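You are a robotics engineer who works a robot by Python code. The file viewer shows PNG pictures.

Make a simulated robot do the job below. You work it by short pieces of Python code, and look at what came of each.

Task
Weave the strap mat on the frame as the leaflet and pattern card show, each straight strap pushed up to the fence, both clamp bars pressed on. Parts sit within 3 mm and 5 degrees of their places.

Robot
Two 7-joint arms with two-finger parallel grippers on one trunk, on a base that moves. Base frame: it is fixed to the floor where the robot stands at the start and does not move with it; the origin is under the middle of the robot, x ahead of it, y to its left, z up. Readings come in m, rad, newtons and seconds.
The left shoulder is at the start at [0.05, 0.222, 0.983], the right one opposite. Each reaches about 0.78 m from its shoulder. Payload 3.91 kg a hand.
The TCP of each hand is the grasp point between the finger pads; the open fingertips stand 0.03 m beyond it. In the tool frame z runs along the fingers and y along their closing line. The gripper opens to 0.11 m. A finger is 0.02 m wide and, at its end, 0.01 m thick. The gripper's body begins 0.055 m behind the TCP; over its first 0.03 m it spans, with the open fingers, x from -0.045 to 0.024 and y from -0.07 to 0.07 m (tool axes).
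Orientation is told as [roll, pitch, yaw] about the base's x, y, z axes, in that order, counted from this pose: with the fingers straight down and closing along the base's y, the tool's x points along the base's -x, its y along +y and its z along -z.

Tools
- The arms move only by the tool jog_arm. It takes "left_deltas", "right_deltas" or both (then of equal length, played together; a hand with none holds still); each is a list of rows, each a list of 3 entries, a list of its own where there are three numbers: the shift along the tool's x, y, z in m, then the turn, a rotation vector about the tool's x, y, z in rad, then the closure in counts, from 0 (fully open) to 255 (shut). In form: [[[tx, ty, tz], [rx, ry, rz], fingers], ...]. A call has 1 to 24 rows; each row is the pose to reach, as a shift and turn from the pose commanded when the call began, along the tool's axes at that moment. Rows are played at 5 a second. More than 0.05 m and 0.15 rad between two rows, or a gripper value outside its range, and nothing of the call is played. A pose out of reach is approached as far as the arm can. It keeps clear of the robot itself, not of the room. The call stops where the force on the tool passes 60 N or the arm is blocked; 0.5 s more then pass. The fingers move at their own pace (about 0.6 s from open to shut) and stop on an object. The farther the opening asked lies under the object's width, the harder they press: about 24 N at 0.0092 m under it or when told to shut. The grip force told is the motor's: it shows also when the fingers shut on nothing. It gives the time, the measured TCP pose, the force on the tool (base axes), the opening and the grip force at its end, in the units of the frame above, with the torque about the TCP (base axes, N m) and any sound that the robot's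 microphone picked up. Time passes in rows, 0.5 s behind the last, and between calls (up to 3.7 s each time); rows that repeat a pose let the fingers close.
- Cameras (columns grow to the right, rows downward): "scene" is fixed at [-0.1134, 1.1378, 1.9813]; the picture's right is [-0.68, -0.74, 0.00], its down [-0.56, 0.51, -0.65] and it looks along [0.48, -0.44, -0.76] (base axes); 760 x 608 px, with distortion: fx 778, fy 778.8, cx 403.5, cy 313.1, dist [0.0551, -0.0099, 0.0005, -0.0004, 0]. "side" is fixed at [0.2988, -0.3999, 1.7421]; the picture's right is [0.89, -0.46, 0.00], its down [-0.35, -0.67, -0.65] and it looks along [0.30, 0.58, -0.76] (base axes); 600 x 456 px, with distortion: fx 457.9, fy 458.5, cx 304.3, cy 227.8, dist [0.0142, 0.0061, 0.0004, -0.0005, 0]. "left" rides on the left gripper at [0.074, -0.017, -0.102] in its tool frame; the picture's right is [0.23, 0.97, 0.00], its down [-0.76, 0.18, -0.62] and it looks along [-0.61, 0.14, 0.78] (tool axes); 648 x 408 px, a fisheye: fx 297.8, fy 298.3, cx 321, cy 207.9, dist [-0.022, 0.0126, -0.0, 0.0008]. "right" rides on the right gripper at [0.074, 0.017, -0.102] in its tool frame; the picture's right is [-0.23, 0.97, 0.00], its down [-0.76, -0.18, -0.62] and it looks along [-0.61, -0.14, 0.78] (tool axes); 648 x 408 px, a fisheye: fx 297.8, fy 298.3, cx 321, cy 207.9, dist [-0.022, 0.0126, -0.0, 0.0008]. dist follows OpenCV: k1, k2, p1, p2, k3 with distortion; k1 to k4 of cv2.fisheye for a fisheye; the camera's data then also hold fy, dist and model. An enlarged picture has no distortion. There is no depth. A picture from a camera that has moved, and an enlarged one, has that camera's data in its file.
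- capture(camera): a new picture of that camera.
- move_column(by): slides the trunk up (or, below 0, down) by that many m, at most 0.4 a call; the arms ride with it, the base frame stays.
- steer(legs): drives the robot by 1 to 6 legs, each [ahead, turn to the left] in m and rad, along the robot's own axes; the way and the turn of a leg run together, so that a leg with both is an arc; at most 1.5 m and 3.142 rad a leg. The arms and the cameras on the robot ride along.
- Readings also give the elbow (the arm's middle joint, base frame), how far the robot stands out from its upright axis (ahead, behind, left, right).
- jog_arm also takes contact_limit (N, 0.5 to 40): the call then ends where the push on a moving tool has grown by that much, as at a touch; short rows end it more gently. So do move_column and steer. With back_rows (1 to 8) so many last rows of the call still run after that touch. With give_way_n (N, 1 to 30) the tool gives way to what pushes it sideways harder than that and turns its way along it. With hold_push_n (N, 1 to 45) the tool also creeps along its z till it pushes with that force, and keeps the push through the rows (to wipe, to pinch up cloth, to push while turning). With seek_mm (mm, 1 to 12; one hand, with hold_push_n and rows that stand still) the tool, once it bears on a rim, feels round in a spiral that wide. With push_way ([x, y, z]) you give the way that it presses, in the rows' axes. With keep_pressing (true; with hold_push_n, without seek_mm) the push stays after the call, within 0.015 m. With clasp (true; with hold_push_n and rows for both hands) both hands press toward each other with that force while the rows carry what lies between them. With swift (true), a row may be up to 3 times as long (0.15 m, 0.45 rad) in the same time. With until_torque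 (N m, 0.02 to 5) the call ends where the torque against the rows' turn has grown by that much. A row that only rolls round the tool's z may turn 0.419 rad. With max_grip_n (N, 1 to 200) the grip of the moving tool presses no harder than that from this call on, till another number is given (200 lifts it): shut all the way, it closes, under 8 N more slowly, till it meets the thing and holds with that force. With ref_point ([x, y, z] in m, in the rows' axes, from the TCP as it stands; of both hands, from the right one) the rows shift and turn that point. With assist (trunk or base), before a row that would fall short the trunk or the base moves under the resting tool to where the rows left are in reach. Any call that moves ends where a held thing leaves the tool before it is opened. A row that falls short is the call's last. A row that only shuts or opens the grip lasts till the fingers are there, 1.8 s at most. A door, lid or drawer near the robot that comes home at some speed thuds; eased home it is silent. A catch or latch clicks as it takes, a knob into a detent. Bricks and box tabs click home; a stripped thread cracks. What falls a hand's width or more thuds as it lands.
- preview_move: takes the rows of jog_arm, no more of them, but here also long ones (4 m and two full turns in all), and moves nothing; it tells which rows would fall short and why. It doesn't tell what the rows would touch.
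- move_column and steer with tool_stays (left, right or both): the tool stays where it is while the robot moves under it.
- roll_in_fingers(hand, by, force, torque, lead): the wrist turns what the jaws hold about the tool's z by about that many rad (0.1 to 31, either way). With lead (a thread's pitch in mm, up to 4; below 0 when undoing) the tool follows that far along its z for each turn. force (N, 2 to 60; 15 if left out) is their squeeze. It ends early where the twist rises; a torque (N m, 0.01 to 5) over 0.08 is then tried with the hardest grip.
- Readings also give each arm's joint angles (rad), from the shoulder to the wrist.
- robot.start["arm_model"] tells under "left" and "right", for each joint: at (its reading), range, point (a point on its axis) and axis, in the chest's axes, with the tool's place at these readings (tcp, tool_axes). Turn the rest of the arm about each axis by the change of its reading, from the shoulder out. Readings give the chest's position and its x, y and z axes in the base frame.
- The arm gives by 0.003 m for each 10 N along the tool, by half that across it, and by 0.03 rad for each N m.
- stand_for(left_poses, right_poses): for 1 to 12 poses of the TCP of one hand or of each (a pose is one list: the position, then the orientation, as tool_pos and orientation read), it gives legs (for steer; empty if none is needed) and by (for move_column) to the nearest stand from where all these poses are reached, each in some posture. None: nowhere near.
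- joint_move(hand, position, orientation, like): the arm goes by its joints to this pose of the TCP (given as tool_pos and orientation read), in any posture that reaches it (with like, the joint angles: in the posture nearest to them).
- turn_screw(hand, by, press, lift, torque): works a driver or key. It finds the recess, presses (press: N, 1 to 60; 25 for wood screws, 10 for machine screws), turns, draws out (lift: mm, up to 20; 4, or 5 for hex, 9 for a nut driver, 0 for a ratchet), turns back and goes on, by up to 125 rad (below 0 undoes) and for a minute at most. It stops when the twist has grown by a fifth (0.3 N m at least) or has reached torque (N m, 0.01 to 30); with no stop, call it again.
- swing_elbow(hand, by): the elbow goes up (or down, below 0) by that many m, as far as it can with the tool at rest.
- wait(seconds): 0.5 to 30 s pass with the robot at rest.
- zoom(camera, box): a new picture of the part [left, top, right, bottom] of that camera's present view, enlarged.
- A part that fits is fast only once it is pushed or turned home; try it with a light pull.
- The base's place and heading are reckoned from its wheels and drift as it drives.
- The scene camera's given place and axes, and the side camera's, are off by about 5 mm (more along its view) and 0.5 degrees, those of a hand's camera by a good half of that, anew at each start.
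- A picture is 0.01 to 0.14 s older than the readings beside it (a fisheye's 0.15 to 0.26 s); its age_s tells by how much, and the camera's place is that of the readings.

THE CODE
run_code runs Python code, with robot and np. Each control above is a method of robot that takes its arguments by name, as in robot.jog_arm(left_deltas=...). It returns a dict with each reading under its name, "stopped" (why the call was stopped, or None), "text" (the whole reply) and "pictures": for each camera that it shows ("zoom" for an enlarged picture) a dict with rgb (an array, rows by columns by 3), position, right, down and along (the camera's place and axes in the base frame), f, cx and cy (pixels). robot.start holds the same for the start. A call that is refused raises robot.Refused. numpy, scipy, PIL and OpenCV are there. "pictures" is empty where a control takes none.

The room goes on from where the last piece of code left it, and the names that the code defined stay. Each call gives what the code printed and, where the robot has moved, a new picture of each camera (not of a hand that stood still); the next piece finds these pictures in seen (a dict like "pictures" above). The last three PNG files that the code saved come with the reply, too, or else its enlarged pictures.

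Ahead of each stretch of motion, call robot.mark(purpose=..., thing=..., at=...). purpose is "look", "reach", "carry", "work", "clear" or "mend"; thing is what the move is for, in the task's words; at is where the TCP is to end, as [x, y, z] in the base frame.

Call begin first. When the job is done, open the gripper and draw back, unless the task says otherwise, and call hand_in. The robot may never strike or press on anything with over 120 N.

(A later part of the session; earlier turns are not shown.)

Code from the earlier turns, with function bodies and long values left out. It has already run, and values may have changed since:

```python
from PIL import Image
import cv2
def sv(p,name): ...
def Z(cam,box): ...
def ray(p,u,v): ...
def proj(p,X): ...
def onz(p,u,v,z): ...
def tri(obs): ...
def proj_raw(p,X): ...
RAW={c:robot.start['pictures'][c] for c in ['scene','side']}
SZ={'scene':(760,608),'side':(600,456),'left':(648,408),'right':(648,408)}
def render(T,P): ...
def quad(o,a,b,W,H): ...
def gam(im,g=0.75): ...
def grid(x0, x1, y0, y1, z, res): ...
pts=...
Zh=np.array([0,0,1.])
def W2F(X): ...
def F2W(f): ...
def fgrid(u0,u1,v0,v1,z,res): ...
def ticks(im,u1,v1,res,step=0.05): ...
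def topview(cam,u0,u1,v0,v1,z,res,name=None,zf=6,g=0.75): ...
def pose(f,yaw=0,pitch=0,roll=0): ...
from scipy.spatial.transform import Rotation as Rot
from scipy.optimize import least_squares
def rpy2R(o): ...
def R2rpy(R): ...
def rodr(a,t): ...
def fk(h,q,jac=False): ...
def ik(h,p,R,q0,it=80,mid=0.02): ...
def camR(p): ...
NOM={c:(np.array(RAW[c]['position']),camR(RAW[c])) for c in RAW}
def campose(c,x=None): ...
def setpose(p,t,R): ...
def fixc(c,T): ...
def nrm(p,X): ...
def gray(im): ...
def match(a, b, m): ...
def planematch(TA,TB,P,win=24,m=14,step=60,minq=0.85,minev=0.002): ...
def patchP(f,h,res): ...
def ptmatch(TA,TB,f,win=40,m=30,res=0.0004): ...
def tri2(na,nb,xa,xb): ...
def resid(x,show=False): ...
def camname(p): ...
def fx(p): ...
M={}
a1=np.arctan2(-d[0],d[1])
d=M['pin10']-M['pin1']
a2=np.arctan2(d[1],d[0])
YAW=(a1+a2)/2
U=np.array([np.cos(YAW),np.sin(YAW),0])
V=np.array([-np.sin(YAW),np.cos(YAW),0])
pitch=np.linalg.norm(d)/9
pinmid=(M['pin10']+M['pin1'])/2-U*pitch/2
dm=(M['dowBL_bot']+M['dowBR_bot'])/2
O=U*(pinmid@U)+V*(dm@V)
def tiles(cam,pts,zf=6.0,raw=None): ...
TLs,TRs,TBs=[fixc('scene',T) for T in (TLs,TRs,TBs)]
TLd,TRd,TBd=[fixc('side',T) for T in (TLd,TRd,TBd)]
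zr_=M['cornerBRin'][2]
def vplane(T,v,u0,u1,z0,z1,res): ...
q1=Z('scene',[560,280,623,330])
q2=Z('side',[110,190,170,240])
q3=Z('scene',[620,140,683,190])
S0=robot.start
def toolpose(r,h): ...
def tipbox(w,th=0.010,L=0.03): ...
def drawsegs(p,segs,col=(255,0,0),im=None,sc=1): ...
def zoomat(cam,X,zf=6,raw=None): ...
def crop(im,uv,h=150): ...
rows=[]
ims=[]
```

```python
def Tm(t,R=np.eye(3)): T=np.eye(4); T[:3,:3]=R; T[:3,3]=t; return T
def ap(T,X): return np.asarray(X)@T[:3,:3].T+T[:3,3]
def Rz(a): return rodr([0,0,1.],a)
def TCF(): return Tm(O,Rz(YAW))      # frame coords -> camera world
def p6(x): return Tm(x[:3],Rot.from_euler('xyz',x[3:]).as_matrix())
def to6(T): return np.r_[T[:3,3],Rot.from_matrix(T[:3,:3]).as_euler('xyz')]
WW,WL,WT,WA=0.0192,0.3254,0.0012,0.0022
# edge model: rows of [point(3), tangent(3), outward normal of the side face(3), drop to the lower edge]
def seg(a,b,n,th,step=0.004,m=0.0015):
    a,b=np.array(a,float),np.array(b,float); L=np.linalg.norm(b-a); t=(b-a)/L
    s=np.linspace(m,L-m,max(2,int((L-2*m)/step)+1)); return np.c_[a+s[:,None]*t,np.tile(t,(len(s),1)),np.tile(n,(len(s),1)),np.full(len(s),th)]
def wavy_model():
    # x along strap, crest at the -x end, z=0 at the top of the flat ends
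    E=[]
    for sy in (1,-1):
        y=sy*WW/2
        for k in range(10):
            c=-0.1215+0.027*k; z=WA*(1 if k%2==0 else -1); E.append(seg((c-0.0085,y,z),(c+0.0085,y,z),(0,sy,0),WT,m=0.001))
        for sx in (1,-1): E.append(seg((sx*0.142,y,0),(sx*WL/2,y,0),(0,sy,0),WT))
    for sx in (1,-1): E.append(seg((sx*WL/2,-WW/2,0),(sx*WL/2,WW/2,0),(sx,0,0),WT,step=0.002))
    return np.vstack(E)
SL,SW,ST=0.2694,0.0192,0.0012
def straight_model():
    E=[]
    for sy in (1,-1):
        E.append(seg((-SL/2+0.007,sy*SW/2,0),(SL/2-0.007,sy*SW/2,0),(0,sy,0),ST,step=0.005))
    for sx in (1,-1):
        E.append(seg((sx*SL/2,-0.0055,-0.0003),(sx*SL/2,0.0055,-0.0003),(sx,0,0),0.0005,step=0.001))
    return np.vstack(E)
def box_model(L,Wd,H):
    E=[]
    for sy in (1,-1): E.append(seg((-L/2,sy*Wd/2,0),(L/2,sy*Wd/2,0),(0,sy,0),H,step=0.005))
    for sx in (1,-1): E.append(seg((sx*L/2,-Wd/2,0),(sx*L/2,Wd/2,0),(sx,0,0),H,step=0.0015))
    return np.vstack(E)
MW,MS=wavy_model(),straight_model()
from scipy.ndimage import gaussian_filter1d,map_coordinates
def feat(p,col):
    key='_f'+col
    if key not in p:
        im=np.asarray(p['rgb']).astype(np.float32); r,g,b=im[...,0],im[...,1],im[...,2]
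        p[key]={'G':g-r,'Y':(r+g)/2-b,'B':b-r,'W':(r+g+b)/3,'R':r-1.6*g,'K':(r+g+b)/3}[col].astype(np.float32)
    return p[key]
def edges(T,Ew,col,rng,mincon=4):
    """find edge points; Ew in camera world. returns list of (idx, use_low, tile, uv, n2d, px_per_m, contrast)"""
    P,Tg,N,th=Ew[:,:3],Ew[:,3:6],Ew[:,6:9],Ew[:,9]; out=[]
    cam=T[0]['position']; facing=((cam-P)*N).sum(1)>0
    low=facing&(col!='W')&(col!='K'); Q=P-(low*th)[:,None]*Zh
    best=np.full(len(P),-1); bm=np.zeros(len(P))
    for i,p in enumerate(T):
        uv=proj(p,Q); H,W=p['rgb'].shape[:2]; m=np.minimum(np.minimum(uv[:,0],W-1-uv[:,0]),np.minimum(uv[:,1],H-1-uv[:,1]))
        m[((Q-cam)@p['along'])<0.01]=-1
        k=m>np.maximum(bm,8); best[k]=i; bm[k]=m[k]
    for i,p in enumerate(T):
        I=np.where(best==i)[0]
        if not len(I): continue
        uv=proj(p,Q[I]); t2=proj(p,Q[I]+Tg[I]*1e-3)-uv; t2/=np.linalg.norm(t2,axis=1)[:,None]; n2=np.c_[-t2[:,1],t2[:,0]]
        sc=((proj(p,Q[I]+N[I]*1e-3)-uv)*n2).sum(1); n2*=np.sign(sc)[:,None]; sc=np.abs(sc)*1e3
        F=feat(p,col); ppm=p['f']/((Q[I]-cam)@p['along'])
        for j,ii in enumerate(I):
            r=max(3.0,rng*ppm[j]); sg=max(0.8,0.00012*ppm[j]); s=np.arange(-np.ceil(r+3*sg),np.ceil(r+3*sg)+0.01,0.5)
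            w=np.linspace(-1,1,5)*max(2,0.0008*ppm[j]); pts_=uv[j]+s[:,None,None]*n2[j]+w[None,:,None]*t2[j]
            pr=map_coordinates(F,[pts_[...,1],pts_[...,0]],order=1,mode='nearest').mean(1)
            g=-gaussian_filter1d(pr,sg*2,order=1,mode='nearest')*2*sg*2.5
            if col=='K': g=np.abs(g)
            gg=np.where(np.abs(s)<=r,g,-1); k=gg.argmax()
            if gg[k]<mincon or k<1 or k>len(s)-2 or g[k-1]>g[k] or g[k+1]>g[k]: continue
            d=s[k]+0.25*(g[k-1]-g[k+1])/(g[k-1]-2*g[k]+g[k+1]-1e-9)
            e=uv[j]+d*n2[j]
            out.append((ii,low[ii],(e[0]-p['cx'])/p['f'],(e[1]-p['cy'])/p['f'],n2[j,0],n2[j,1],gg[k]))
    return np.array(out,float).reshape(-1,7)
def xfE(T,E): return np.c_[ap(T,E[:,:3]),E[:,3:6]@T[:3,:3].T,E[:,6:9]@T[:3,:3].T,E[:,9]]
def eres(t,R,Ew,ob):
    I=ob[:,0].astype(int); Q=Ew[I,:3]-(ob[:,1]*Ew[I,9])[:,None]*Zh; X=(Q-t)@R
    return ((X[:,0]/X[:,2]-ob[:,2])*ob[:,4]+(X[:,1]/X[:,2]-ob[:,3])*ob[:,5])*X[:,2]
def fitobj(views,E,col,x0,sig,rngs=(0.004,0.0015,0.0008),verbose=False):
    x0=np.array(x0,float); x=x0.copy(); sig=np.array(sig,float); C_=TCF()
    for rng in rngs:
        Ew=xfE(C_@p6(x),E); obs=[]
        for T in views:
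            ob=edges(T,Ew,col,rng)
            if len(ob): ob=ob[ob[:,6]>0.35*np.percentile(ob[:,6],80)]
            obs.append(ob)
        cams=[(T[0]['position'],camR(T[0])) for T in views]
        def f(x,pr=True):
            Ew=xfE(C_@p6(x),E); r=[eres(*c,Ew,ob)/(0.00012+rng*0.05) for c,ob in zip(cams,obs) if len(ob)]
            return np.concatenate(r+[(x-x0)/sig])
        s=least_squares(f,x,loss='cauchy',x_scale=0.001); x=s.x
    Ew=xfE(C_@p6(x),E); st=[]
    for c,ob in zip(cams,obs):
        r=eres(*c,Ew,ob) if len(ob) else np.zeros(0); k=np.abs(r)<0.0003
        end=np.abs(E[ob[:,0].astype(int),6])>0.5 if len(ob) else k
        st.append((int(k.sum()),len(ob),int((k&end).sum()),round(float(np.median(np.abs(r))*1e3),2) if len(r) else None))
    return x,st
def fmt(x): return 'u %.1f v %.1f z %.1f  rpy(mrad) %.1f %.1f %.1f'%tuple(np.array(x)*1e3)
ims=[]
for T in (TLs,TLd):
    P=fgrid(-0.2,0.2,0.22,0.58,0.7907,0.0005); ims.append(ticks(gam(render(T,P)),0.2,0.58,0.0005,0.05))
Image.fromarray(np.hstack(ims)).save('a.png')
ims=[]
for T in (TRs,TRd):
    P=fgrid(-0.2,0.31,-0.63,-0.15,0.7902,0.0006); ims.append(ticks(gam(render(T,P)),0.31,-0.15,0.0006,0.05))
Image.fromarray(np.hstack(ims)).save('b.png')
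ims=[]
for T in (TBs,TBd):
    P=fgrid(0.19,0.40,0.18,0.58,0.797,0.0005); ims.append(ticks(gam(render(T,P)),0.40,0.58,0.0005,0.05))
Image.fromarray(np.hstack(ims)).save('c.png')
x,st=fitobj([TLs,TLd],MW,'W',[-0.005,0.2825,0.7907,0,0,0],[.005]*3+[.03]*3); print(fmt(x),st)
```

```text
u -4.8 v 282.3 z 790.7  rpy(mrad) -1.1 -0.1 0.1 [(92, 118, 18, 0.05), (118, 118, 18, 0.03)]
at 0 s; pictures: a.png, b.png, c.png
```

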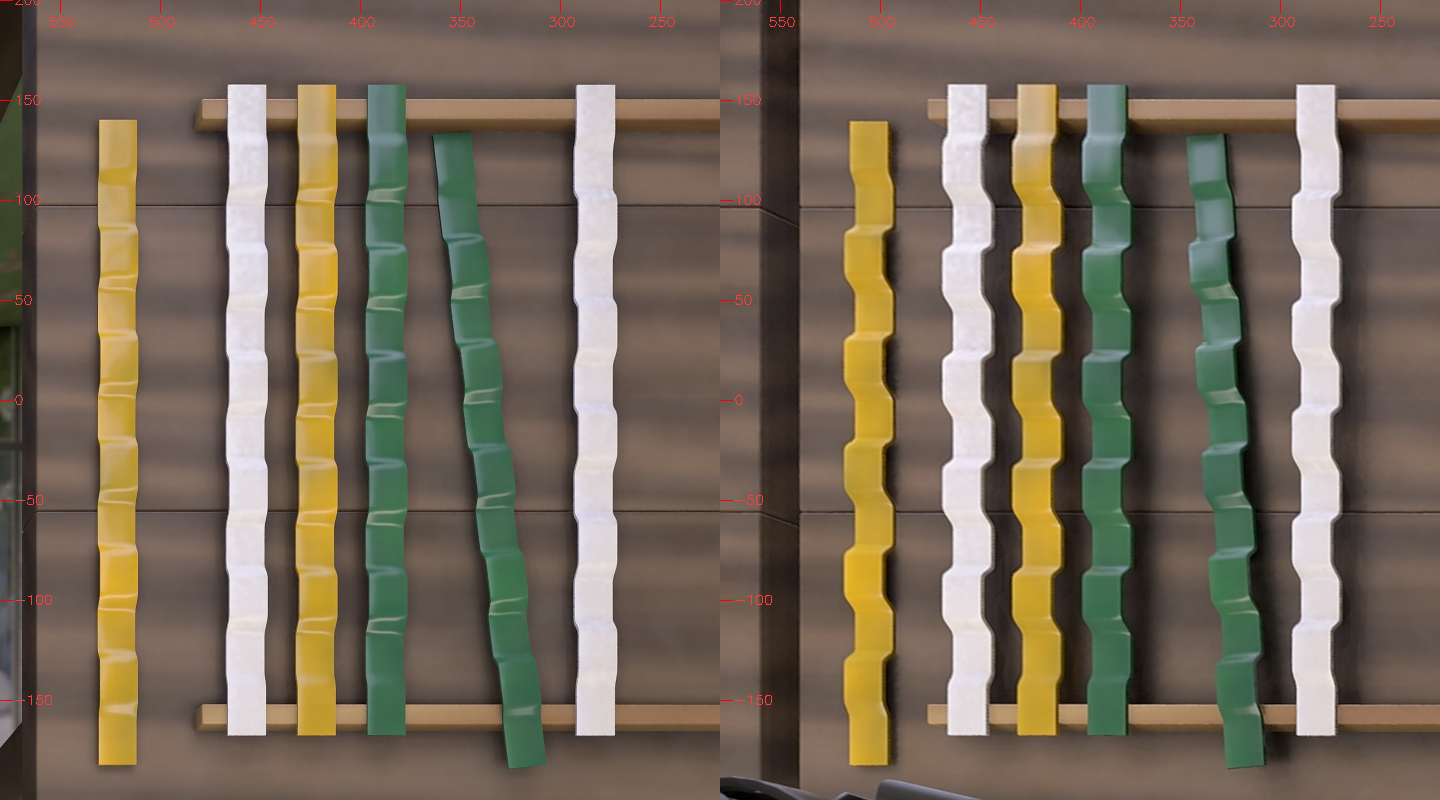

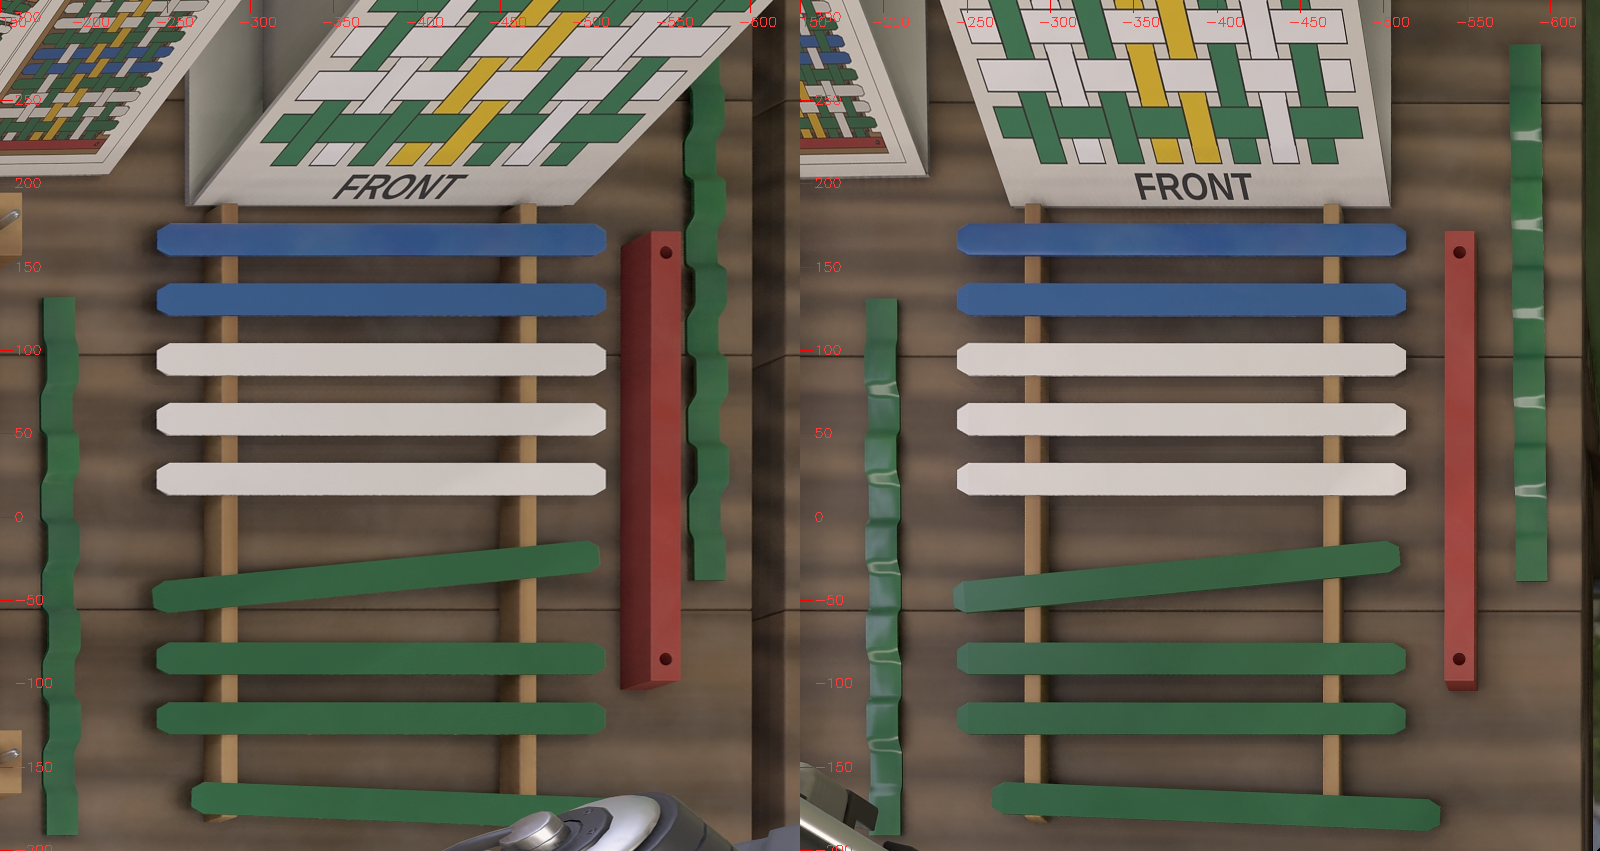

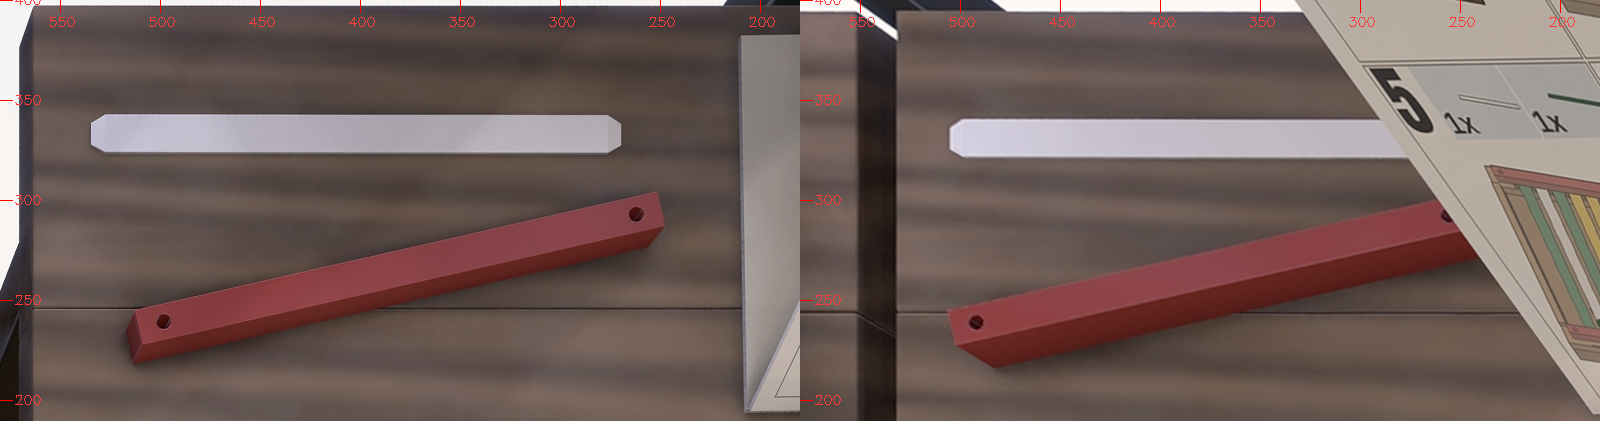

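```python
PI=np.pi
PART={}
def fitwavy(name,views,col,x0):
    res=[]
    for ph in (0,PI):
        x=np.array(x0,float); 
        if ph: x[5]+=PI; x[4]*=-1
        x,st=fitobj(views,MW,col,x,[.005]*3+[.01,.03,.03]); res.append((sum(s[0] for s in st),x,st))
    res.sort(key=lambda a:-a[0]); PART[name]=dict(x=res[0][1],col=col,E=MW); print(name,fmt(res[0][1]),res[0][2],'other phase',res[1][0])
VL=[TLs,TLd];VR=[TRs,TRd];VB=[TBs,TBd]
fitwavy('Wodd',VL,'W',[-0.005,0.2825,0.7907,0,0,0])
fitwavy('Weven',VL,'W',[-0.005,0.457,0.7907,0,0,0])
fitwavy('Yeven',VL,'Y',[-0.005,0.422,0.7907,0,0,0])
fitwavy('Grack',VL,'G',[-0.005,0.387,0.7907,0,0,0])
fitwavy('Gslant',VL,'G',[-0.028,0.3315,0.7865,0,0.034,0.108])
fitwavy('Yodd',VL,'Y',[-0.027,0.516,0.781,0,0,0])
fitwavy('Gnear',VR,'G',[-0.034,-0.194,0.781,0,0,0])
fitwavy('Gfar',VR,'G',[0.118,-0.585,0.781,0,0,0.01])
for n,c,x0 in [('B1','B',[0.1665,-0.3785,0.7902,0,0,PI/2]),('B2','B',[0.1305,-0.3785,0.7902,0,0,PI/2]),('W1','W',[0.0945,-0.3785,0.7902,0,0,PI/2]),('W2','W',[0.0585,-0.3785,0.7902,0,0,PI/2]),('W3','W',[0.0225,-0.3785,0.7902,0,0,PI/2]),
    ('G1','G',[-0.036,-0.3755,0.7902,0,0,PI/2+0.093]),('G2','G',[-0.085,-0.3785,0.7902,0,0,PI/2]),('G3','G',[-0.121,-0.3785,0.7902,0,0,PI/2]),('G4','G',[-0.1735,-0.3995,0.7902,0,0,PI/2-0.04])]:
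    x,st=fitobj(VR,MS,c,x0,[.005]*3+[.01,.03,.03]); PART[n]=dict(x=x,col=c,E=MS); print(n,fmt(x),st)
x,st=fitobj(VB,MS,'W',[0.3195,0.392,0.779,0,0,PI/2],[.005]*3+[.01,.03,.03]); PART['W4']=dict(x=x,col='W',E=MS); print(fmt(x),st)
for H in (0.014,0.015,0.016,0.017,0.018):
  for Wd in (0.0175,0.018):
    MB=box_model(0.2695,Wd,H)
    x,st=fitobj(VR,MB,'R',[0.034,-0.5455,0.7776+H,0,0,0],[.005]*3+[.003,.03,.03]); print(H,Wd,fmt(x),st)
    x,st=fitobj(VB,MB,'R',[0.264,0.379,0.7776+H,0,0,PI/2+0.224],[.005]*3+[.003,.03,.03]); print('   ',fmt(x),st)
```

```text
Wodd u -4.8 v 282.3 z 790.7  rpy(mrad) -1.0 -0.1 0.1 [(92, 118, 18, 0.05), (118, 118, 18, 0.03)] other phase 75
Weven u -4.7 v 456.8 z 790.7  rpy(mrad) -2.9 0.0 3141.4 [(118, 118, 18, 0.03), (118, 118, 18, 0.04)] other phase 76
Yeven u -4.7 v 421.9 z 791.1  rpy(mrad) 38.6 -1.5 3142.3 [(82, 115, 18, 0.21), (110, 113, 17, 0.09)] other phase 82
Grack u -4.6 v 386.9 z 791.0  rpy(mrad) 24.6 -1.7 3142.9 [(71, 118, 16, 0.23), (115, 118, 18, 0.08)] other phase 64
Gslant u -28.7 v 332.8 z 786.0  rpy(mrad) -34.6 36.3 101.4 [(39, 83, 0, 0.48), (70, 79, 0, 0.11)] other phase 29
Yodd u -27.5 v 518.5 z 781.2  rpy(mrad) -39.4 0.1 -0.7 [(34, 74, 0, 0.47), (42, 64, 0, 0.13)] other phase 50
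Gnear u -34.7 v -194.7 z 781.2  rpy(mrad) -19.2 -1.2 3146.0 [(53, 76, 0, 0.11), (31, 80, 0, 0.35)] other phase 35
Gfar u 119.8 v -585.7 z 781.1  rpy(mrad) -47.0 -0.3 3154.1 [(50, 69, 1, 0.12), (64, 96, 0, 0.22)] other phase 73
B1 u 166.5 v -378.7 z 790.5  rpy(mrad) 35.3 -1.6 1571.2 [(120, 120, 18, 0.04), (118, 120, 16, 0.05)]
B2 u 130.6 v -378.7 z 790.5  rpy(mrad) 31.3 -1.7 1571.2 [(120, 120, 18, 0.03), (120, 120, 18, 0.03)]
W1 u 94.5 v -378.6 z 790.3  rpy(mrad) -36.5 0.7 1569.9 [(117, 120, 18, 0.04), (117, 120, 18, 0.05)]
W2 u 58.6 v -378.6 z 790.3  rpy(mrad) -29.7 0.7 1570.0 [(118, 120, 18, 0.05), (120, 120, 18, 0.05)]
W3 u 22.8 v -378.5 z 790.3  rpy(mrad) -14.1 0.3 1570.2 [(120, 120, 18, 0.04), (120, 120, 18, 0.04)]
G1 u -35.6 v -375.7 z 790.4  rpy(mrad) 50.2 -2.6 1667.1 [(120, 120, 18, 0.05), (111, 120, 9, 0.03)]
G2 u -84.7 v -378.7 z 790.4  rpy(mrad) 48.9 -2.6 1571.1 [(120, 120, 18, 0.05), (111, 120, 9, 0.05)]
G3 u -120.6 v -378.6 z 790.4  rpy(mrad) 54.7 -2.0 1570.9 [(120, 120, 18, 0.04), (111, 120, 9, 0.04)]
G4 u -173.9 v -399.5 z 791.9  rpy(mrad) 59.3 8.7 1527.3 [(92, 93, 9, 0.04), (120, 120, 18, 0.04)]
u 330.2 v 393.3 z 770.1  rpy(mrad) -281.6 -2.4 1572.1 [(39, 40, 0, 0.09), (25, 33, 2, 0.07)]
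0.014 0.0175 u 35.4 v -545.6 z 792.5  rpy(mrad) -102.2 -0.9 -0.4 [(124, 128, 16, 0.04), (69, 75, 15, 0.07)]
    u 268.8 v 378.5 z 792.4  rpy(mrad) -87.4 0.4 1793.7 [(124, 128, 16, 0.03), (107, 112, 5, 0.07)]
0.014 0.018 u 35.5 v -545.9 z 792.3  rpy(mrad) -74.4 -1.0 -0.4 [(129, 130, 21, 0.03), (77, 79, 20, 0.06)]
    u 268.7 v 378.5 z 792.4  rpy(mrad) -45.1 0.2 1793.8 [(129, 130, 21, 0.07), (110, 113, 9, 0.1)]
0.015 0.0175 u 35.5 v -545.8 z 792.8  rpy(mrad) -42.0 -0.1 -0.9 [(125, 128, 17, 0.04), (71, 76, 17, 0.08)]
    u 268.9 v 378.3 z 792.7  rpy(mrad) -25.1 -0.9 1794.6 [(127, 128, 19, 0.03), (112, 112, 10, 0.07)]
0.015 0.018 u 35.6 v -546.0 z 792.6  rpy(mrad) -17.5 0.2 -1.1 [(130, 130, 22, 0.05), (78, 78, 22, 0.09)]
    u 269.0 v 378.3 z 792.6  rpy(mrad) 10.2 -1.4 1795.1 [(130, 130, 22, 0.07), (110, 113, 11, 0.07)]
0.016 0.0175 u 35.8 v -545.9 z 793.2  rpy(mrad) 14.5 -0.5 -0.7 [(118, 128, 10, 0.04), (68, 78, 10, 0.06)]
    u 269.0 v 378.0 z 793.3  rpy(mrad) 30.2 0.8 1793.4 [(118, 128, 10, 0.03), (112, 112, 10, 0.05)]
0.016 0.018 u 35.9 v -546.2 z 793.0  rpy(mrad) 36.5 -0.4 -0.7 [(119, 130, 11, 0.04), (65, 81, 11, 0.08)]
    u 269.0 v 378.0 z 793.2  rpy(mrad) 62.9 -0.1 1794.1 [(119, 130, 11, 0.08), (109, 112, 8, 0.07)]
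0.017 0.0175 u 34.8 v -546.1 z 793.6  rpy(mrad) 69.2 -0.6 -0.6 [(118, 124, 10, 0.04), (65, 74, 8, 0.08)]
    u 269.0 v 377.7 z 793.8  rpy(mrad) 83.5 1.5 1792.9 [(118, 118, 10, 0.03), (108, 112, 6, 0.05)]
0.017 0.018 u 36.1 v -546.3 z 793.4  rpy(mrad) 89.1 -0.6 -0.6 [(117, 130, 9, 0.03), (64, 79, 10, 0.08)]
    u 269.0 v 377.7 z 793.8  rpy(mrad) 113.3 0.8 1793.4 [(117, 122, 9, 0.07), (106, 112, 5, 0.07)]
0.018 0.0175 u 33.6 v -546.2 z 795.2  rpy(mrad) -15.0 -0.7 -0.4 [(66, 77, 9, 0.04), (65, 65, 10, 0.06)]
    u 269.1 v 377.4 z 794.3  rpy(mrad) 134.0 1.5 1793.0 [(115, 118, 7, 0.03), (105, 111, 4, 0.05)]
0.018 0.018 u 33.7 v -546.5 z 795.1  rpy(mrad) -0.6 -0.6 -0.4 [(68, 80, 10, 0.05), (65, 66, 11, 0.06)]
    u 269.1 v 377.4 z 794.3  rpy(mrad) 161.2 1.1 1793.3 [(113, 119, 6, 0.06), (106, 112, 5, 0.06)]
at 0 s; pictures: none, as the robot has not moved
```

```python
MW[:,9]=0.0003; MS[:,9]=0.0003
def fitwavy(name,views,col,x0):
    res=[]
    for ph in (0,PI):
        x=np.array(x0,float); 
        if ph: x[5]+=PI; x[4]*=-1
        x,st=fitobj(views,MW,col,x,[.005]*3+[.002,.03,.03]); res.append((sum(s[0] for s in st),x,st))
    res.sort(key=lambda a:-a[0]); PART[name]=dict(x=res[0][1],col=col,E=MW); print(name,fmt(res[0][1]),res[0][2],'other phase',res[1][0])
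fitwavy('Yeven',VL,'Y',[-0.005,0.422,0.7907,0,0,0])
fitwavy('Grack',VL,'G',[-0.005,0.387,0.7907,0,0,0])
fitwavy('Gslant',VL,'G',[-0.0225,0.3335,0.7860,0,0.034,0.105])
fitwavy('Yodd',VL,'Y',[-0.0165,0.518,0.781,0,0,0])
fitwavy('Gnear',VR,'G',[-0.026,-0.195,0.781,0,0,0.005])
fitwavy('Gfar',VR,'G',[0.128,-0.586,0.781,0,0,0.012])
for n in ['B1','B2','W1','W2','W3','G1','G2','G3','G4']:
    x0=PART[n]['x'].copy(); x0[3]=0;x0[4]=0;x0[2]=0.7903
    x,st=fitobj(VR,MS,PART[n]['col'],x0,[.005]*3+[.002,.01,.03]); PART[n]['x']=x; print(n,fmt(x),st)
x,st=fitobj(VB,MS,'W',[0.347,0.394,0.779,0,0,PI/2],[.005]*3+[.002,.03,.03]); PART['W4']=dict(x=x,col='W',E=MS); print(fmt(x),st)
MB=box_model(0.2695,0.0178,0.0153)
x,st=fitobj(VR,MB,'R',[0.0355,-0.5455,0.7928,0,0,0],[.005]*3+[.001,.03,.03]); print(fmt(x),st); PART['barR']=dict(x=x,col='R',E=MB)
x,st=fitobj(VB,MB,'R',[0.269,0.378,0.7928,0,0,PI/2+0.224],[.005]*3+[.001,.03,.03]); print('   ',fmt(x),st); PART['barL']=dict(x=x,col='R',E=MB)
PART['barL']['x']
z1=zoomat('side',F2W([-0.09,-0.546,0.785]),8); z2=zoomat('scene',F2W([0.24,0.5,0.785]),8); sv(z1,'a.png'); sv(z2,'b.png')
```

```text
Yeven u -4.7 v 422.0 z 790.7  rpy(mrad) 4.3 -0.1 3141.5 [(114, 115, 18, 0.06), (112, 113, 17, 0.05)] other phase 70
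Grack u -4.7 v 387.0 z 790.6  rpy(mrad) -7.5 -0.2 3141.5 [(118, 118, 18, 0.05), (117, 118, 18, 0.06)] other phase 76
Gslant u -21.7 v 333.3 z 785.6  rpy(mrad) -0.3 36.1 101.2 [(118, 118, 18, 0.04), (117, 117, 18, 0.05)] other phase 75
Yodd u -16.6 v 518.3 z 780.9  rpy(mrad) -0.2 0.2 -0.9 [(118, 118, 18, 0.08), (118, 118, 18, 0.06)] other phase 76
Gnear u -25.4 v -194.7 z 780.8  rpy(mrad) 12.6 0.2 3147.6 [(118, 118, 18, 0.05), (114, 114, 18, 0.03)] other phase 72
Gfar u 128.7 v -585.6 z 780.6  rpy(mrad) 0.4 0.0 3154.3 [(89, 97, 9, 0.05), (118, 118, 18, 0.13)] other phase 130
B1 u 166.3 v -378.7 z 790.5  rpy(mrad) -8.0 -0.9 1570.8 [(120, 120, 18, 0.03), (120, 120, 18, 0.06)]
B2 u 130.4 v -378.7 z 790.5  rpy(mrad) -13.1 -1.1 1570.9 [(120, 120, 18, 0.04), (120, 120, 18, 0.04)]
W1 u 94.5 v -378.6 z 790.3  rpy(mrad) -36.5 0.7 1569.9 [(117, 120, 18, 0.04), (117, 120, 18, 0.05)]
W2 u 58.6 v -378.6 z 790.3  rpy(mrad) -29.6 0.7 1570.0 [(118, 120, 18, 0.05), (120, 120, 18, 0.05)]
W3 u 22.8 v -378.5 z 790.3  rpy(mrad) -13.9 0.3 1570.2 [(120, 120, 18, 0.04), (120, 120, 18, 0.04)]
G1 u -35.8 v -375.7 z 790.3  rpy(mrad) 6.0 -2.1 1666.9 [(120, 120, 18, 0.07), (111, 120, 9, 0.05)]
G2 u -84.9 v -378.7 z 790.4  rpy(mrad) 4.3 -2.0 1570.8 [(120, 120, 18, 0.04), (111, 120, 9, 0.05)]
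G3 u -120.8 v -378.6 z 790.4  rpy(mrad) 12.0 -1.5 1570.8 [(120, 120, 18, 0.04), (111, 120, 9, 0.04)]
G4 u -174.0 v -399.4 z 791.5  rpy(mrad) 17.2 7.1 1527.9 [(92, 94, 9, 0.03), (120, 120, 18, 0.04)]
u 347.3 v 394.4 z 778.4  rpy(mrad) -1.0 -1.5 1570.3 [(120, 120, 18, 0.03), (96, 96, 9, 0.04)]
u 35.6 v -546.0 z 792.8  rpy(mrad) -10.0 -0.1 -0.9 [(124, 128, 16, 0.04), (68, 78, 10, 0.07)]
    u 269.0 v 378.2 z 792.8  rpy(mrad) 12.9 -0.9 1794.6 [(123, 128, 15, 0.05), (111, 112, 10, 0.06)]
at 0 s; pictures: a.png, b.png
```

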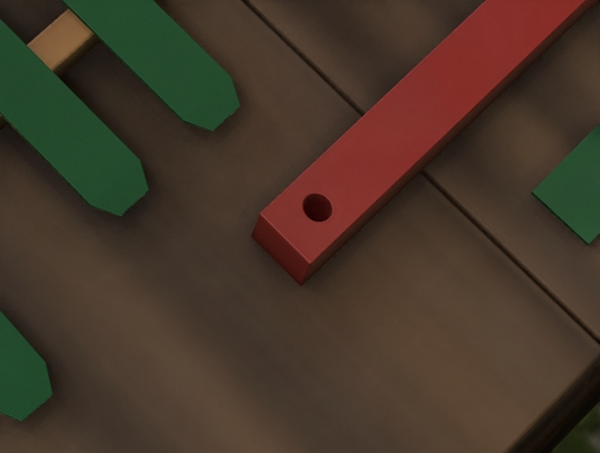

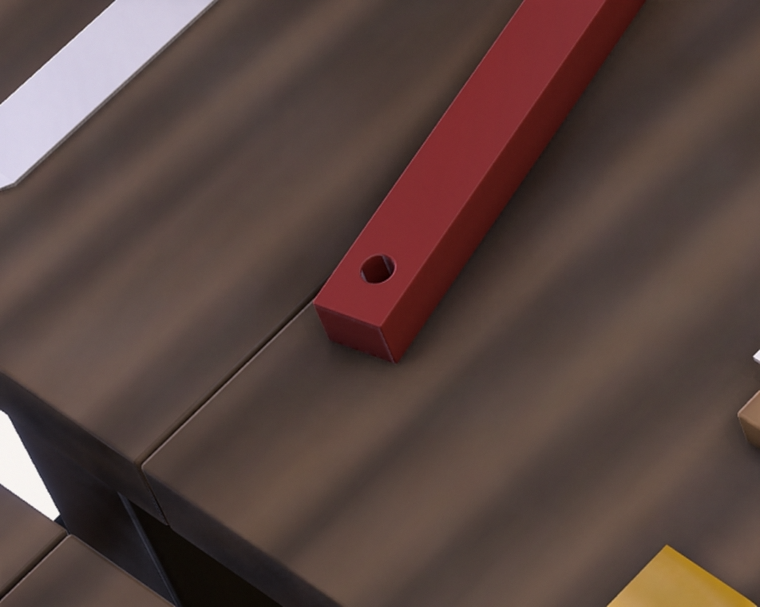

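```python
ZR=0.8212; ZT=0.7773
def frame_model():
    E=[]
    for s in (1,-1):
        E.append(seg((s*0.1387,-0.10,ZR),(s*0.1387,0.13,ZR),(-s,0,0),0,step=0.006))
        E.append(seg((s*0.1752,-0.135,ZR),(s*0.1752,-0.11,ZR),(s,0,0),0)); E.append(seg((s*0.1752,0.11,ZR),(s*0.1752,0.147,ZR),(s,0,0),0))
        E.append(seg((s*0.139,-0.135,ZR),(s*0.175,-0.135,ZR),(0,-1,0),0,step=0.002)); E.append(seg((s*0.139,0.1474,ZR),(s*0.175,0.1474,ZR),(0,1,0),0,step=0.002))
    return np.vstack(E)
MF=frame_model()
def handtiles(h,raw,zf=3,box=(0,0,648,290)):
    W,H=648,408; w,hh=W/zf,W/zf*0.8
    l,t,r,b=box; nx=int(np.ceil((r-l-w)/(w*0.9)))+1; ny=max(1,int(np.ceil((b-t-hh)/(hh*0.9)))+1); out=[]
    for x0 in np.linspace(l,r-w,nx):
        for y0 in np.linspace(t,b-hh,ny): out.append(Z(h,[x0,y0,x0+w,y0+hh]))
    return out
def camT(p): return Tm(np.array(p['position']),camR(p))
def withT(T,Tc): return [setpose(p,Tc[:3,3],Tc[:3,:3]) for p in T]
def dT(x): return Tm(x[:3],Rot.from_rotvec(x[3:]).as_matrix())
def fitcam(T,Tc0,objs,sig=(0.005,0.01),rngs=(0.004,0.0015,0.0006),ptobs=None):
    x=np.zeros(6); C_=TCF(); Ews=[(xfE(C_@p6(o['x']),o['E']),o['col']) for o in objs]
    for c in set(o['col'] for o in objs):
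        for p in T: feat(p,c)
    for rng in rngs:
        TT=withT(T,Tc0@dT(x)); obs=[]
        for Ew,col in Ews:
            ob=edges(TT,Ew,col,rng)
            if len(ob): ob=ob[ob[:,6]>0.35*np.percentile(ob[:,6],85)]
            obs.append(ob)
        def rs(x):
            Tc=Tc0@dT(x); return [eres(Tc[:3,3],Tc[:3,:3],Ew,ob) if len(ob) else np.zeros(0) for (Ew,c),ob in zip(Ews,obs)]
        def f(x):
            r=[np.concatenate(rs(x))/(0.0001+rng*0.05),x[:3]/sig[0],x[3:]/sig[1]]
            if ptobs is not None:
                Tc=Tc0@dT(x); X=(ptobs[0]-Tc[:3,3])@Tc[:3,:3]; r.append(((X[:,:2]/X[:,2:]-ptobs[1])*X[:,2:]).ravel()/0.0005)
            return np.concatenate(r)
        s=least_squares(f,x,loss='cauchy',x_scale=0.001); x=s.x
    st=[(int((np.abs(r)<0.00025).sum()),len(r)) for r in rs(x)]
    cov=np.linalg.inv(s.jac.T@s.jac)
    return Tc0@dT(x),st,np.sqrt(np.diag(cov))*1e3
PART['frame']=dict(x=np.zeros(6),col='K',E=MF)
TFLs=tiles('scene',grid(-0.2,1.0,-0.4,1.4,0,0.05),zf=3); TFLd=tiles('side',grid(-0.2,1.0,-0.4,1.4,0,0.05),zf=3)
HT0={}; HC0={}
for h,objs in (('left',['Wodd','Weven','Yeven','Grack','Gslant','Yodd','Gnear','G4']),('right',['G1','G2','G3','G4','W3','W2','Gnear','barR','Wodd','Gslant'])):
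    T=handtiles(h,None); HT0[h]=T; Tc0=camT(T[0])
    Pf=grid(0.1,0.9,-0.4,1.0,0,0.0015); m=planematch(TFLd,T,Pf,win=20,m=14,step=25,minq=0.85)+planematch(TFLs,T,Pf,win=20,m=14,step=25,minq=0.85)
    po=(np.array([a[0] for a in m]),np.array([a[2] for a in m]))
    Tc,st,sd=fitcam(T,Tc0,[PART[k] for k in objs],ptobs=po,rngs=(0.008,0.005,0.002,0.0008)); HC0[h]=Tc
    X=(po[0]-Tc[:3,3])@Tc[:3,:3]; e=np.linalg.norm((X[:,:2]/X[:,2:]-po[1])*X[:,2:],axis=1)
    print(h,len(m),np.median(e)*1e3,st,sd); print(' shift world',(Tc[:3,3]-Tc0[:3,3])*1e3,'rot',Rot.from_matrix(Tc[:3,:3]@Tc0[:3,:3].T).as_rotvec()*1e3)
    t,R=toolpose(S0,h); print(' nominal in tool',(np.linalg.inv(Tm(t,R))@Tc0))
```

```text
left 403 0.25355178796978034 [(8, 27), (10, 69), (7, 58), (6, 44), (5, 33), (16, 88), (5, 20), (35, 89)] [0.1366 0.0576 0.054  0.0638 0.1086 0.0632]
 shift world [ 5.1527  5.9734 -3.6297] rot [-3.3568  0.617  -1.6841]
 nominal in tool [[ 0.2298 -0.7606 -0.6072  0.0738]
 [ 0.9732  0.1794  0.1436 -0.0176]
 [-0.0003 -0.6239  0.7815 -0.1019]
 [ 0.      0.      0.      1.    ]]
right 400 0.3288019648531163 [(30, 120), (70, 120), (50, 120), (34, 113), (2, 120), (12, 60), (6, 37), (8, 59), (29, 94), (15, 65)] [0.0696 0.0411 0.0482 0.0544 0.078  0.0556]
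 shift world [-4.4824 10.3878 -0.3883] rot [ 3.5753 -1.4524  3.2943]
 nominal in tool [[-0.2249 -0.7615 -0.608   0.0733]
 [ 0.9744 -0.1752 -0.141   0.0158]
 [ 0.0009 -0.6241  0.7813 -0.1011]
 [ 0.      0.      0.      1.    ]]
at 0 s; pictures: 235_zoom.png, 236_zoom.png, 237_zoom.png
```

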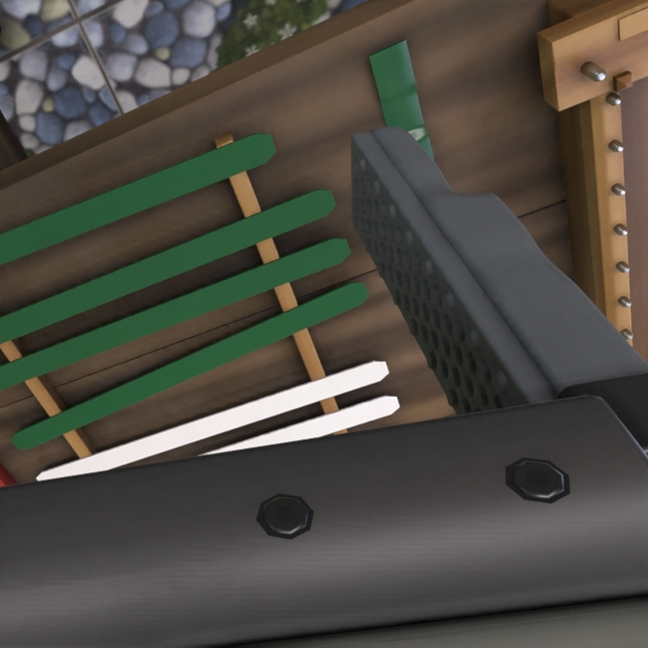

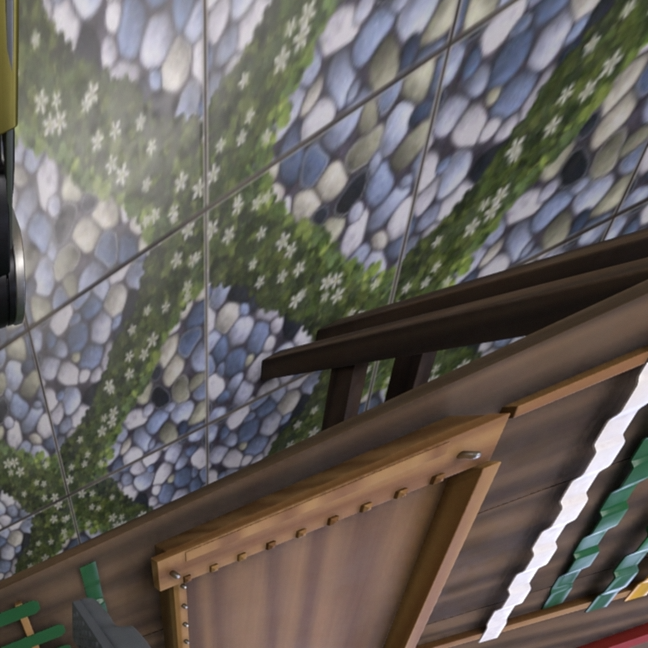

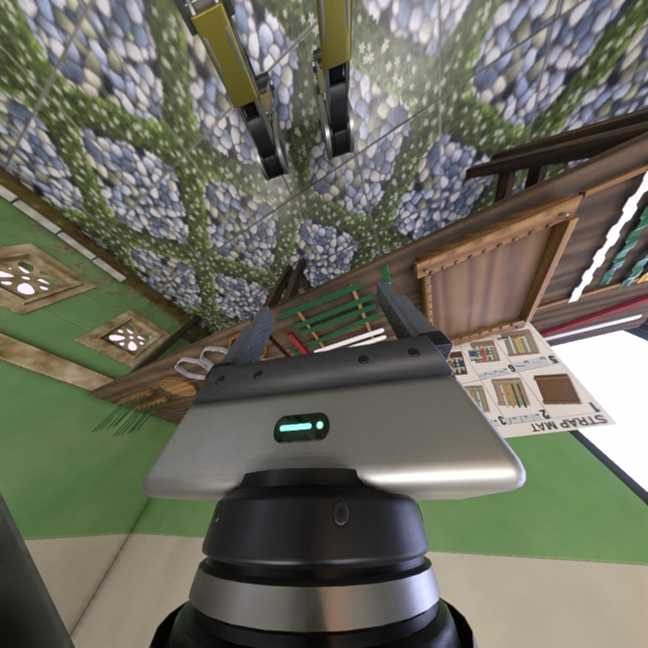

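```python
FT={}
for h,nm in (('left','a.png'),('right','b.png')):
    t,R=toolpose(S0,h); row=[]
    for s_ in (-1,1):
        X=t+R@np.array([0.003 if h=='left' else -0.003,s_*0.056,0.028]); p=zoomat(h,X,zf=8,raw=S0['pictures'][h]); FT[h,s_]=p; row.append(gam(np.array(p['rgb']),0.6)); print(p['rgb'].shape,p['f'])
    Image.fromarray(np.hstack(row)).save(nm)
```

```text
(648, 648, 3) 1923.6
(648, 648, 3) 2039.9
(648, 648, 3) 2083.9
(648, 648, 3) 1921.1
at 0 s; pictures: a.png, b.png
```

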